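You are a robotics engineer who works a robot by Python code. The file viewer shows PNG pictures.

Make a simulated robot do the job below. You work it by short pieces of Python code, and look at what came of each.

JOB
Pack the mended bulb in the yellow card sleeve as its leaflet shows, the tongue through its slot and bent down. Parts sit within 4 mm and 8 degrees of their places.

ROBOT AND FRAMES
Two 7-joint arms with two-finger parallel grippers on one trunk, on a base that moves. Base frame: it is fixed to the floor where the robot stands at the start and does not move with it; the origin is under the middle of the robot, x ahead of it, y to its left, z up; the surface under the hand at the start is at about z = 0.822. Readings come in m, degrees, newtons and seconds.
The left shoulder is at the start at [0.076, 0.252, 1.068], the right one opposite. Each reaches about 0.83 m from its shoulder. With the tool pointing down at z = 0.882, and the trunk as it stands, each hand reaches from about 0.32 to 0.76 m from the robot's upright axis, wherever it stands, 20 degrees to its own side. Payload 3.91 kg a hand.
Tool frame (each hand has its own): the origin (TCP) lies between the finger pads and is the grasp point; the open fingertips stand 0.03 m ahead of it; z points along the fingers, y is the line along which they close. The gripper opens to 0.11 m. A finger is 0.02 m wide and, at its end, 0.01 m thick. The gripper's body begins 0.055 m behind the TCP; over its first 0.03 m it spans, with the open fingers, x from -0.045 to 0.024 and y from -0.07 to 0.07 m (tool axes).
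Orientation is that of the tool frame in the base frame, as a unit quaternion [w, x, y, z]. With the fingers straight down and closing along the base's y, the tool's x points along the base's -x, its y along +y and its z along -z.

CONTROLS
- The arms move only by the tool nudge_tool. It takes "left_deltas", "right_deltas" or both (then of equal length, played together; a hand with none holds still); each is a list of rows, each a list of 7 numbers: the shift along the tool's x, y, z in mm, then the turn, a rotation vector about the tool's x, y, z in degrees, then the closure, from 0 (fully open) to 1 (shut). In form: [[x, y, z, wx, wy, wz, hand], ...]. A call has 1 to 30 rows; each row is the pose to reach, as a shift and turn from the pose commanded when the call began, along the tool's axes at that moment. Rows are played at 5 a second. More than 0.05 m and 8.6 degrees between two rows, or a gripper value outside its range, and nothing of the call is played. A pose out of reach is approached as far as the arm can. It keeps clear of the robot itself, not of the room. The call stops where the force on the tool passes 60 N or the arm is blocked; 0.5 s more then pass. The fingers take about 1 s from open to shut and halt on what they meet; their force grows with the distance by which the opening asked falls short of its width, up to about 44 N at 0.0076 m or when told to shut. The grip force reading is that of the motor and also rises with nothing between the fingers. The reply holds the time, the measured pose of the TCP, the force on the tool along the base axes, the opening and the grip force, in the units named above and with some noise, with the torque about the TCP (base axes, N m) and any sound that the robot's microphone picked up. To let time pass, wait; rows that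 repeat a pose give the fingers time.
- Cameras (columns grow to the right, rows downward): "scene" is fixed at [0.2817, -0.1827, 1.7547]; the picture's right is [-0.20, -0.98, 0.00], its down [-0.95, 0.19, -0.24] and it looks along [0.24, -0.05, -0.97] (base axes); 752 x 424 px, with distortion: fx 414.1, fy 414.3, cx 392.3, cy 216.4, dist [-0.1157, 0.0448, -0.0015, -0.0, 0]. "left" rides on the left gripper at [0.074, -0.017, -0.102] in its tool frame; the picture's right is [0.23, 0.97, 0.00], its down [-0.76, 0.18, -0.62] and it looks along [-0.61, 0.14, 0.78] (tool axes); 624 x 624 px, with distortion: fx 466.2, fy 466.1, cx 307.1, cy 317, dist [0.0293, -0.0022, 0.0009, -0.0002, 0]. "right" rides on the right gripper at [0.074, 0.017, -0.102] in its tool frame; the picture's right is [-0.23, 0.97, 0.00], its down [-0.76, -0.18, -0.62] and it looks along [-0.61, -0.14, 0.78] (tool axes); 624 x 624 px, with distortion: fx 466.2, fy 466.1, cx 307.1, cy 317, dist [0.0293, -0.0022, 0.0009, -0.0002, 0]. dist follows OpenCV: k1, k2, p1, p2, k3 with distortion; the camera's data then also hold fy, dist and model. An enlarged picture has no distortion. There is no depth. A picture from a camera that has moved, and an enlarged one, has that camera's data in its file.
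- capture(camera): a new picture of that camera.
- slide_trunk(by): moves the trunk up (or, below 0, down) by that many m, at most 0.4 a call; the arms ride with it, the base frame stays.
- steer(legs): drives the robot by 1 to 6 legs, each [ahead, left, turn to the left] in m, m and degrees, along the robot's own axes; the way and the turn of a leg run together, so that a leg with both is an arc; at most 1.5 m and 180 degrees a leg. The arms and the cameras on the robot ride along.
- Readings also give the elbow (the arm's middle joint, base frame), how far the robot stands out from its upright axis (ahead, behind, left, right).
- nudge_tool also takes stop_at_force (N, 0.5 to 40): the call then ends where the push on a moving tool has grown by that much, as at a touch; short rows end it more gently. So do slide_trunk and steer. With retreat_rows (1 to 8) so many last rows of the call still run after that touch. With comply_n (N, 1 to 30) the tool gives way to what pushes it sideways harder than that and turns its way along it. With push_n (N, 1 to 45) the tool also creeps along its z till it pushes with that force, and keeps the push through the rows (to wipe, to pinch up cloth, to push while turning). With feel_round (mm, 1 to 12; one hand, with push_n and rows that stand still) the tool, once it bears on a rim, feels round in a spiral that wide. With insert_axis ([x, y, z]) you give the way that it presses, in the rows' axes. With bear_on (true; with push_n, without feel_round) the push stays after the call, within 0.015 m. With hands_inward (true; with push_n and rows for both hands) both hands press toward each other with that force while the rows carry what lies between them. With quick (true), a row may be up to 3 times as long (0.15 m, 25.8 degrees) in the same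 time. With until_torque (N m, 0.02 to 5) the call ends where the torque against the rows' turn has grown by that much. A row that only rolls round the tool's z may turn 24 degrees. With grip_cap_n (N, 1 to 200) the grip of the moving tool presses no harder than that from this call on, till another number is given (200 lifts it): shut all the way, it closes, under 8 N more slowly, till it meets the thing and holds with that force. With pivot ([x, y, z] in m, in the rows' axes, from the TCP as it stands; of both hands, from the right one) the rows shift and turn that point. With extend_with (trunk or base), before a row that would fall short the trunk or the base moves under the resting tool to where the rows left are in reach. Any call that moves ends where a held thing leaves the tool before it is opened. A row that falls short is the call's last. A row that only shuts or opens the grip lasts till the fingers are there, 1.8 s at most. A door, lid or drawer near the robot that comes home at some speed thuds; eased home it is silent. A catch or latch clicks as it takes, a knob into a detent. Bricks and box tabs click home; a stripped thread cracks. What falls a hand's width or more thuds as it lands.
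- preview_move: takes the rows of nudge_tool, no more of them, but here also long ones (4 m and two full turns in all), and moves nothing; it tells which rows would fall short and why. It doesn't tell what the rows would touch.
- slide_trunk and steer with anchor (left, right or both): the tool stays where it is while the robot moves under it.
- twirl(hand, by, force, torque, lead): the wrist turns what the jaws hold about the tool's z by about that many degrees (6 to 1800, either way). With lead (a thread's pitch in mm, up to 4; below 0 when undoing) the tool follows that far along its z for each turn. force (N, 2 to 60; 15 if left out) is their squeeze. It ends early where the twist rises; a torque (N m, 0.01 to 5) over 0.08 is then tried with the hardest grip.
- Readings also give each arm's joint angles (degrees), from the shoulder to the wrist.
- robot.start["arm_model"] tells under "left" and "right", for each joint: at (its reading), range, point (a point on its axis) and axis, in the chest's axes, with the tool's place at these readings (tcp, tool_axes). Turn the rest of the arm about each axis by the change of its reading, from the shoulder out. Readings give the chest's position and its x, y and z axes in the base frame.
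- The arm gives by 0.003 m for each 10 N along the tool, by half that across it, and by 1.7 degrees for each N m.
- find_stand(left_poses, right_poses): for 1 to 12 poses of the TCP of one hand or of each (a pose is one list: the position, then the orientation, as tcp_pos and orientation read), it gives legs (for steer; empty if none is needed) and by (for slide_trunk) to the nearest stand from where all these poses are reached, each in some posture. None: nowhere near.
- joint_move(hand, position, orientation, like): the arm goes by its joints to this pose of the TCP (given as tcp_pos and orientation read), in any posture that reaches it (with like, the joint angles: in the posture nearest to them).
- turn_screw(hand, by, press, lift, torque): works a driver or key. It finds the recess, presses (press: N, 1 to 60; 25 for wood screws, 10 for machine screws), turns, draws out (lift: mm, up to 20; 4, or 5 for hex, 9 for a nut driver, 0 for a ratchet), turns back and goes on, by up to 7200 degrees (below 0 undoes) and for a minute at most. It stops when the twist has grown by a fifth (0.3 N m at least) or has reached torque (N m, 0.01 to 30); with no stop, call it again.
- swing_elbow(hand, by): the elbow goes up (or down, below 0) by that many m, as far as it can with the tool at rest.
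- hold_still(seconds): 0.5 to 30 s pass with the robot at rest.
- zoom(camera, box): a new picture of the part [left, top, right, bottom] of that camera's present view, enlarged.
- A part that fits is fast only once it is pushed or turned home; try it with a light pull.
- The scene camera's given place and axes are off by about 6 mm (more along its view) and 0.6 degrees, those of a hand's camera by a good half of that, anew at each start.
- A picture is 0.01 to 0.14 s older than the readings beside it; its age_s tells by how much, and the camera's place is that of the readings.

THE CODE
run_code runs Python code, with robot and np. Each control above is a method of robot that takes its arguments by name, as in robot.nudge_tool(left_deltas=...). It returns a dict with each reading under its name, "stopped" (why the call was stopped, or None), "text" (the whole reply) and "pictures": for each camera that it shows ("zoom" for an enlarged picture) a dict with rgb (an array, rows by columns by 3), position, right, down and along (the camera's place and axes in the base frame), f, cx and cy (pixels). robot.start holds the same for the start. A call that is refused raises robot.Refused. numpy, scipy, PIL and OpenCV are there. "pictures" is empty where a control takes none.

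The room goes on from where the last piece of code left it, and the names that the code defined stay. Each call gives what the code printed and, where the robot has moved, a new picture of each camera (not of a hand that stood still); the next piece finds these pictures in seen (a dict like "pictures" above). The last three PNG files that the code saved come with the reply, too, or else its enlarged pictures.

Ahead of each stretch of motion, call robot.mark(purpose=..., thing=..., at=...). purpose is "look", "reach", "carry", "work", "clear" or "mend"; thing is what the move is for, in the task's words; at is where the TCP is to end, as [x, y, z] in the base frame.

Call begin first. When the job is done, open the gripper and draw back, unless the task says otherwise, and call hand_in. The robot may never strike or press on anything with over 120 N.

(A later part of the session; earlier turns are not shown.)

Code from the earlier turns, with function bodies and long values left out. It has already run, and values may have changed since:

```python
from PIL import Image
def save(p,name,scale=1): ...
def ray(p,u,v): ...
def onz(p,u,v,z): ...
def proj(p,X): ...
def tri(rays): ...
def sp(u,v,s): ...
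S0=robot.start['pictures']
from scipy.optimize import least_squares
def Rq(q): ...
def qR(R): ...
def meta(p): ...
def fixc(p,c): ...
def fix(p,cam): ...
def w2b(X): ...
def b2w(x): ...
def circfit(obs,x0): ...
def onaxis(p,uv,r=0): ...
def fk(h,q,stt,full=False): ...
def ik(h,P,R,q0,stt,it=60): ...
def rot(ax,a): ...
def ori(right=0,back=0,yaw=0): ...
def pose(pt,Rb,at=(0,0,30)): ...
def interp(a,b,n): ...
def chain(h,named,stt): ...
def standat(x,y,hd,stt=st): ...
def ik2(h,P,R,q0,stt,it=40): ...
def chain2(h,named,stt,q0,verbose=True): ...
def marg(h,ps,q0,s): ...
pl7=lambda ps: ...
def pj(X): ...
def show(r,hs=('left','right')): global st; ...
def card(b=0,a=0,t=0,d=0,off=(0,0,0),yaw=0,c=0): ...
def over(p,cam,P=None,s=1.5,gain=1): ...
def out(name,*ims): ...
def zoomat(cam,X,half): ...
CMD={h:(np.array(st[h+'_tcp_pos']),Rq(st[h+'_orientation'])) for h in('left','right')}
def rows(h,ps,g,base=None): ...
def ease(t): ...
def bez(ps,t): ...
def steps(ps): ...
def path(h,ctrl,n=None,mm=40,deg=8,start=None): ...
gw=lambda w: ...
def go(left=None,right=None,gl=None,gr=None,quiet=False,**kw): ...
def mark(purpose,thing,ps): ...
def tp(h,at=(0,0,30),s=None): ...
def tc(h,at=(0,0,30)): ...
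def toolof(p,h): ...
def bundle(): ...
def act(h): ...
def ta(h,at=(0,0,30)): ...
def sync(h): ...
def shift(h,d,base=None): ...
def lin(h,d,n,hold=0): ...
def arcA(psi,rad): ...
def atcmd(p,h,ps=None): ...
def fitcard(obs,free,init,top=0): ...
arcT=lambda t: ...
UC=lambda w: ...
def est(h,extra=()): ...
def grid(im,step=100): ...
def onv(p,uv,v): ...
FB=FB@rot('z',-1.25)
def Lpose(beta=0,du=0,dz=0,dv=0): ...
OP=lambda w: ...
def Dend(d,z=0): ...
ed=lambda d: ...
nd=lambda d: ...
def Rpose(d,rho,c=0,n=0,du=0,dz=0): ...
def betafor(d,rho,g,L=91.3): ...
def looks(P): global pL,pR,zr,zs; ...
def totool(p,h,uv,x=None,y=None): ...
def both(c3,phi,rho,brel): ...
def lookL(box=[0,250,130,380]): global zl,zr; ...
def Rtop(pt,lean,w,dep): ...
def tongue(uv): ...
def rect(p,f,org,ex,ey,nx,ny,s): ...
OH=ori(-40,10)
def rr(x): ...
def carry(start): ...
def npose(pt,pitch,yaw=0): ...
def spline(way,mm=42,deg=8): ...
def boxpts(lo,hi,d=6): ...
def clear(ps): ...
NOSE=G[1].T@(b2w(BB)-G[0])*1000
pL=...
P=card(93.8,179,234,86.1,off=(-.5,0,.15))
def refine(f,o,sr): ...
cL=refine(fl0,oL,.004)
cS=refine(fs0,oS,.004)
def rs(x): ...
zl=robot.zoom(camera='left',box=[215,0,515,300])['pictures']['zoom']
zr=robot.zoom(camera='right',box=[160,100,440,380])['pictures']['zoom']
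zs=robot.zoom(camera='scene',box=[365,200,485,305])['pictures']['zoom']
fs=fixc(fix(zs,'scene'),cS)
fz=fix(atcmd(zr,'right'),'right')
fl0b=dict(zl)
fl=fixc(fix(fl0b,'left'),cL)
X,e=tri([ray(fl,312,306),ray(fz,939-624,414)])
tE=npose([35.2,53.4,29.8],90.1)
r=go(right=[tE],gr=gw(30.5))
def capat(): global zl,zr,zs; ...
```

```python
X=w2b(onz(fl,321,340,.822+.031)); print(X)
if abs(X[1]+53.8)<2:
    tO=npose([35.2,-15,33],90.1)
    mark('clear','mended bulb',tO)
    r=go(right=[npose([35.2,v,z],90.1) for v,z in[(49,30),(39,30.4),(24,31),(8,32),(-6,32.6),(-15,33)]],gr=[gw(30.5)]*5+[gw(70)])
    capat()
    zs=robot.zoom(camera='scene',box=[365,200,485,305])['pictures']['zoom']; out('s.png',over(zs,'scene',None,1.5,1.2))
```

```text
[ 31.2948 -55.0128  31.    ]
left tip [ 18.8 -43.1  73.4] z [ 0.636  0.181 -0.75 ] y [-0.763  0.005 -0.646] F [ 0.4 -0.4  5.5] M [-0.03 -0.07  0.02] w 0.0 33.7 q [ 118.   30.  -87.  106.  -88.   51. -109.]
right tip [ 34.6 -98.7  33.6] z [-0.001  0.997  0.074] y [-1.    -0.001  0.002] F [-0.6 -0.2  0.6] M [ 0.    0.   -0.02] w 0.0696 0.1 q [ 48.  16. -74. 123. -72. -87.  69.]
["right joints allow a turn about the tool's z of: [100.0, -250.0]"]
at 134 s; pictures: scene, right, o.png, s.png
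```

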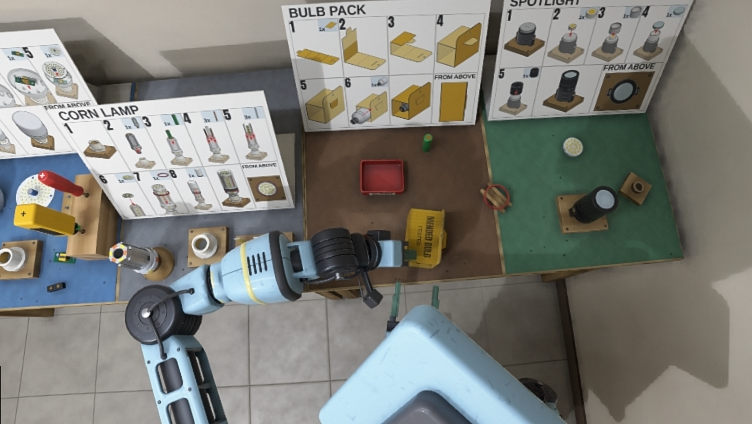

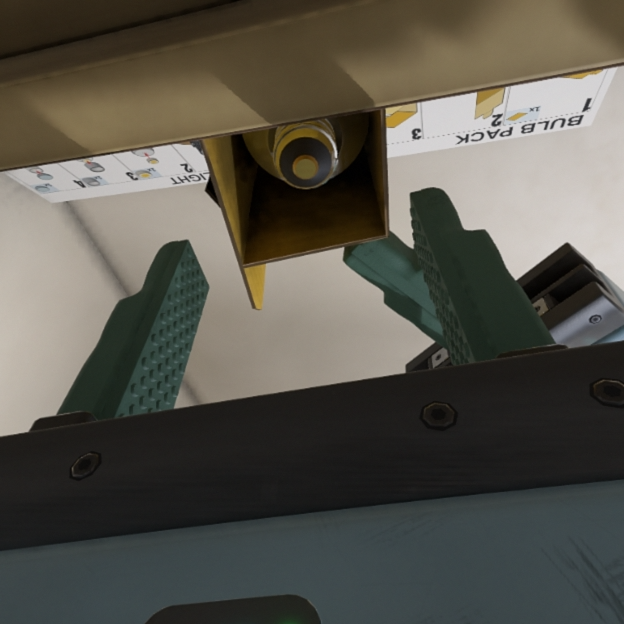

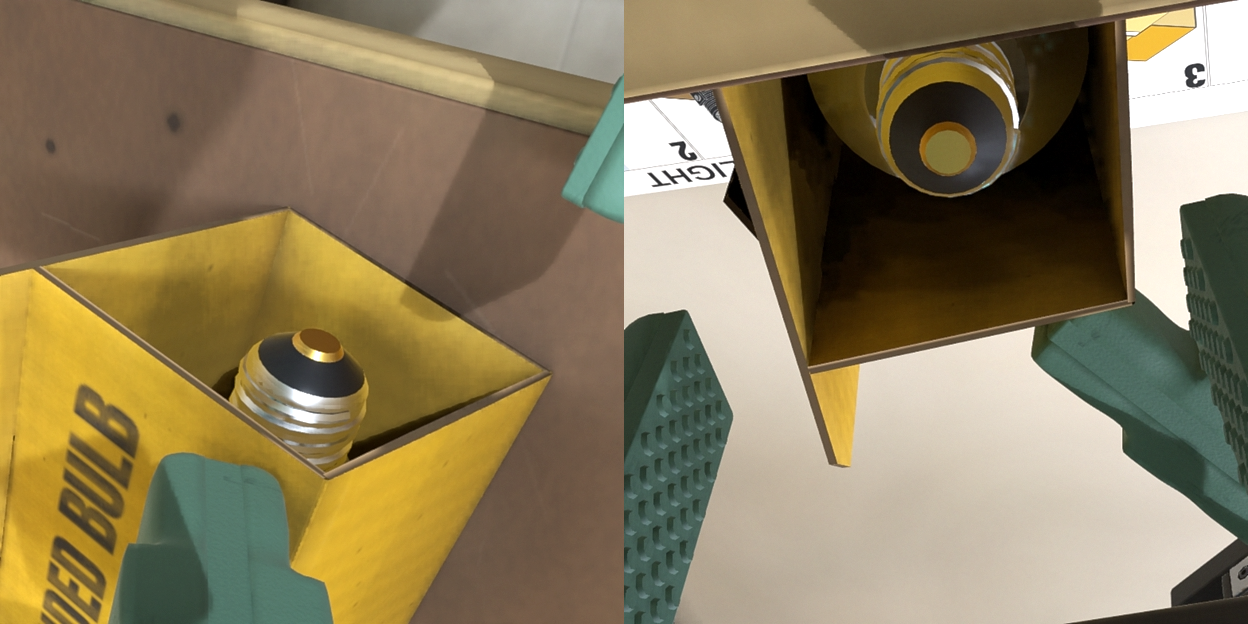

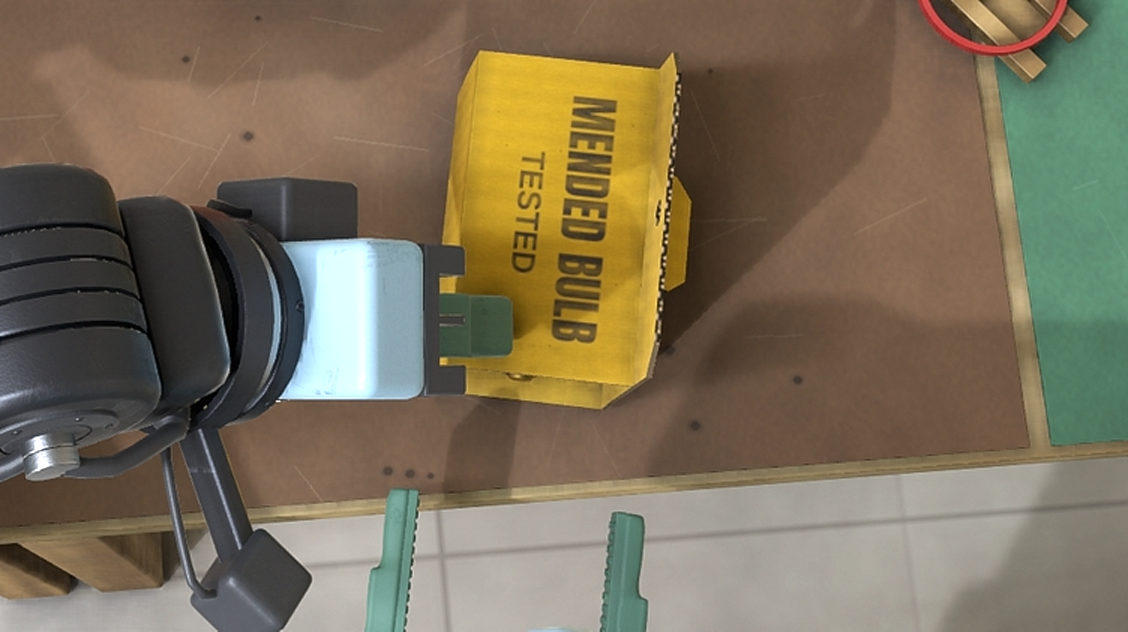

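```python
tL=pose([-25,-55,170],OH)
pl_=path('left',[pose([15,-43,125],OH),tL],n=7); pr_=path('right',[npose([35.2,-55,35],90.1)],n=7)
gl_=[1,1,1,1,.6,.2,0]
pv=robot.preview_move(left_deltas=rows('left',pl_,gl_),right_deltas=rows('right',pr_,0))['text']; print(pv)
if pv.startswith('every'):
    mark('clear','packed sleeve',tL)
    r=go(left=pl_,right=pr_,gl=gl_,gr=0)
    zl=zoomat('left',[35,-57,45],115); zr=zoomat('right',[42,-57,52],115)
    out('o.png',over(zl,'left',None,1,1.2),over(zr,'right',None,1,1.5))
    zs=robot.zoom(camera='scene',box=[365,200,485,280])['pictures']['zoom']; out('s.png',over(zs,'scene',None,1.5,1.2))
```

```text
every row is in reach
left tip [-24.5 -58.4 171.9] z [ 0.628  0.176 -0.758] y [-0.77   0.001 -0.638] F [ 0.4  1.  -0.6] M [-0.02 -0.05  0.03] w 0.11 0.1 q [ 126.   36.  -80.  109.  -76.   61. -111.]
right tip [  33.7 -139.    37.9] z [0.004 0.997 0.075] y [-1.     0.004  0.004] F [0.8 0.6 0.7] M [-0.    0.01  0.01] w 0.1096 0.0 q [ 44.  15. -78. 126. -78. -90.  67.]
["left joints allow a turn about the tool's z of: [60.0, -320.0]", "right joints allow a turn about the tool's z of: [100.0, -240.0]"]
at 136 s; pictures: scene, right, left, o.png, s.png
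```

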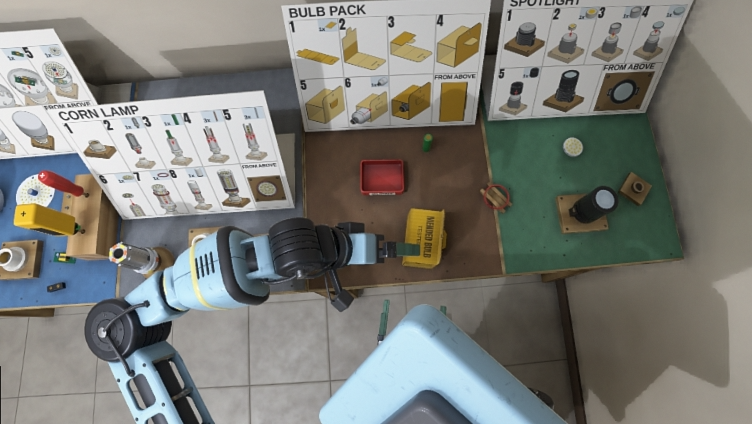

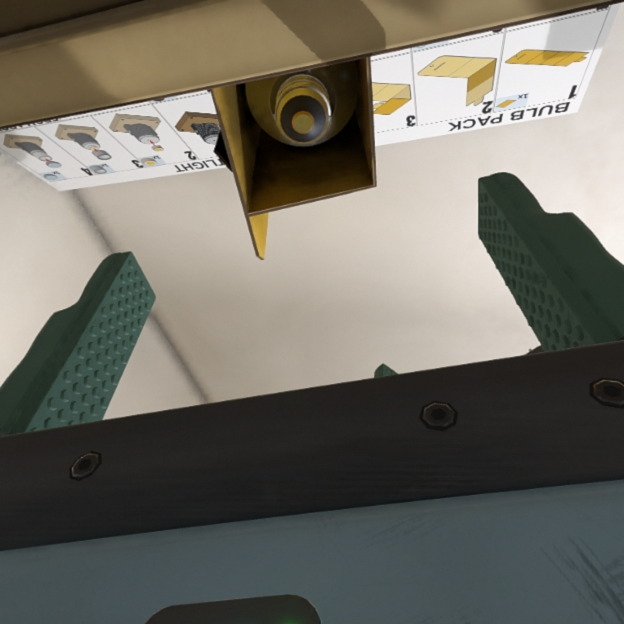

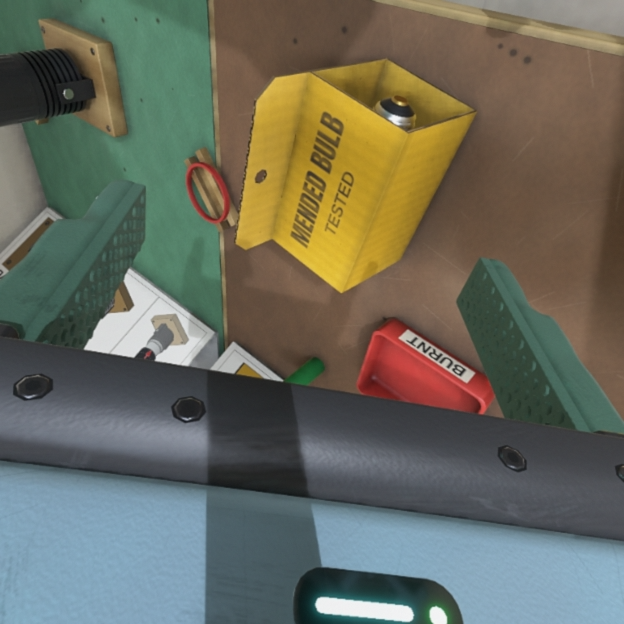

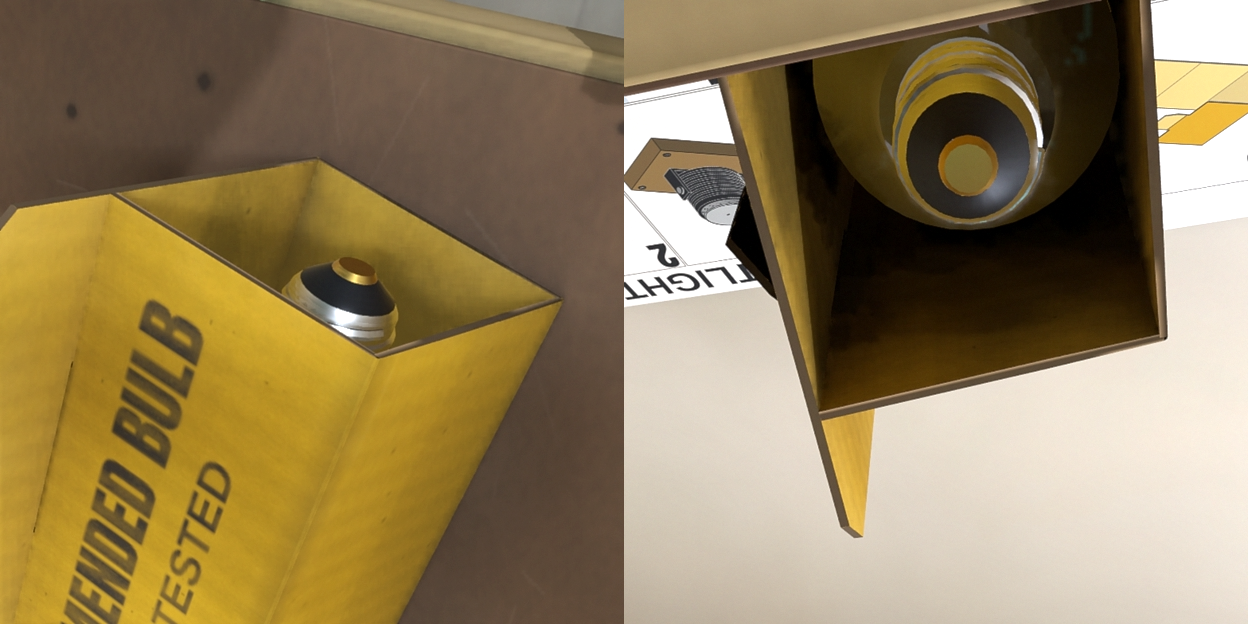

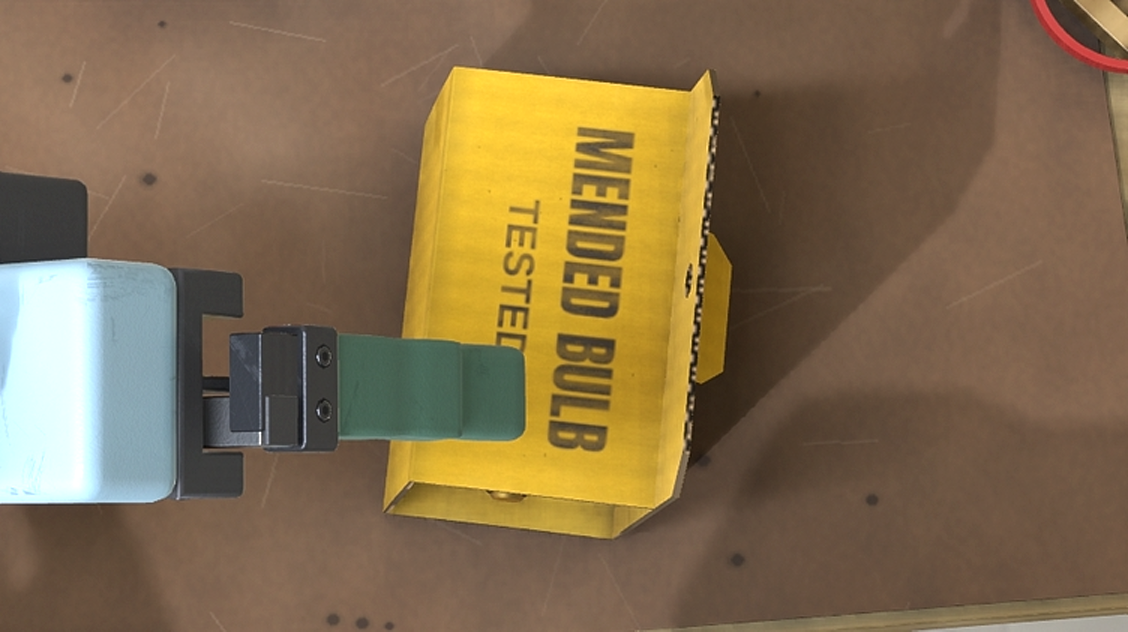

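```python
cams=[fix(zl,'left'),fix(zr,'right'),fix(zs,'scene')]
ob=[{'c2n':(559,300),'c1n':(378,355),'An':(115,194),'c3n':(316,158),'D1n':(14,207),'cap':(357,268)},
    {'c1n':(1163-624,339),'An':(821-624,416),'D2n':(857-624,538),'D1n':(845-624,527),'tipn':(729-624,242),'cap':(968-624,167)},
    {k:sp(*uv,1.5) for k,uv in {'c2n':(386,512),'c1n':(412,482),'c1f':(455,67),'Af':(692,92),'An':(655,507),'c3n':(613,539),'D1f':(709,70),'tipn':(723,371),'tipf':(732,266),'cap':(507,498.5)}.items()}]
def mk(x):
    Q=card(*x[:4]); Q['cap']=x[4:7]; return Q
def rs(x):
    Q=mk(x); r_=[]
    for i,(f,o) in enumerate(zip(cams,ob)):
        c=x[7+6*i:13+6*i]; g=fixc(f,c); r_+=[proj(g,b2w(Q[k]))-uv for k,uv in o.items()]+[c[:3]/.003,c[3:]/.005]
    return np.concatenate(r_)
s=least_squares(rs,np.r_[93.8,179,234,86,32,-54,31,np.zeros(18)],x_scale=np.r_[np.ones(7),np.full(18,.001)])
print('wall, lid, tongue, slot panel',s.x[:4],'tongue to lid',s.x[2]-s.x[1],'cap tip',s.x[4:7],'(leaflet 32.9,-53.8,31.7)','rms px',np.sqrt(np.mean(s.fun**2)))
a=S0['scene']['rgb']; b=robot.capture(camera='scene')['pictures']['scene']['rgb']; Image.fromarray(np.vstack([a[90:290],b[90:290]])).resize((1316,700),Image.LANCZOS).save('cmp.png')
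```

```text
wall, lid, tongue, slot panel [ 94.6924 179.2894 235.1712  85.6   ] tongue to lid 55.88180356100659 cap tip [ 32.7299 -53.8946  29.9657] (leaflet 32.9,-53.8,31.7) rms px 0.7069973263916332
at 136 s; pictures: cmp.png
```

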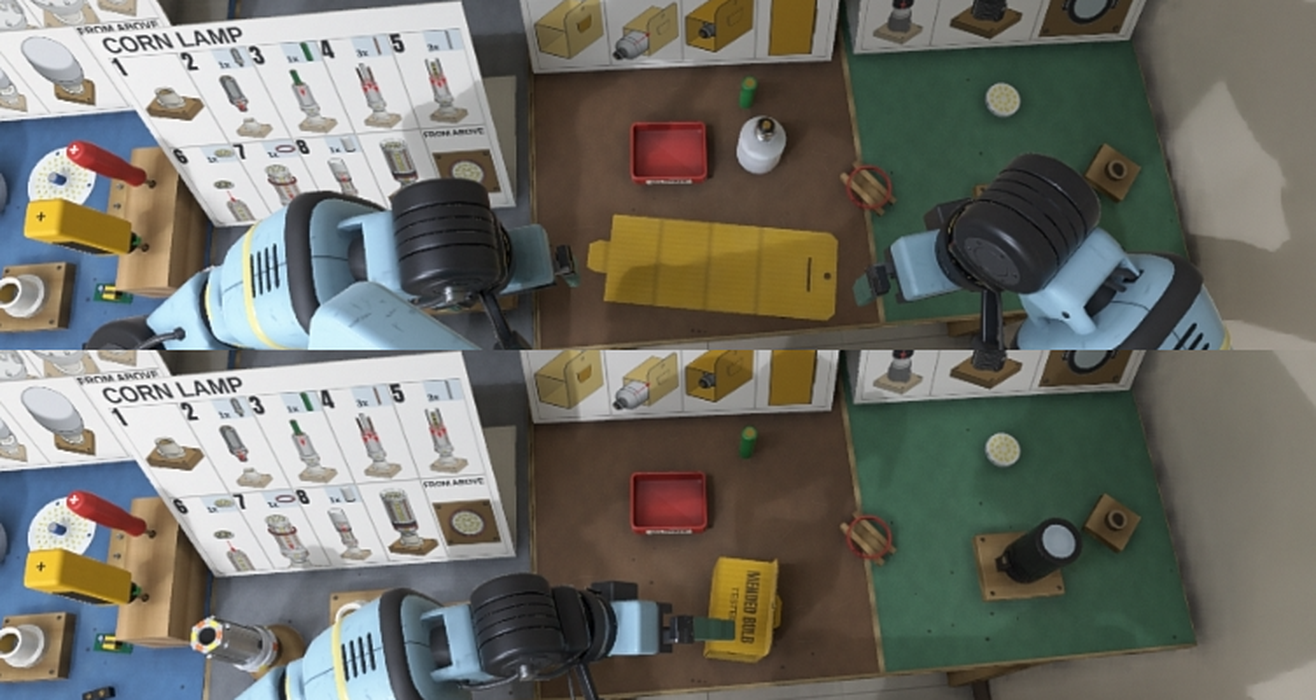

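Request:
hand_in()

```text
Handed in.
```

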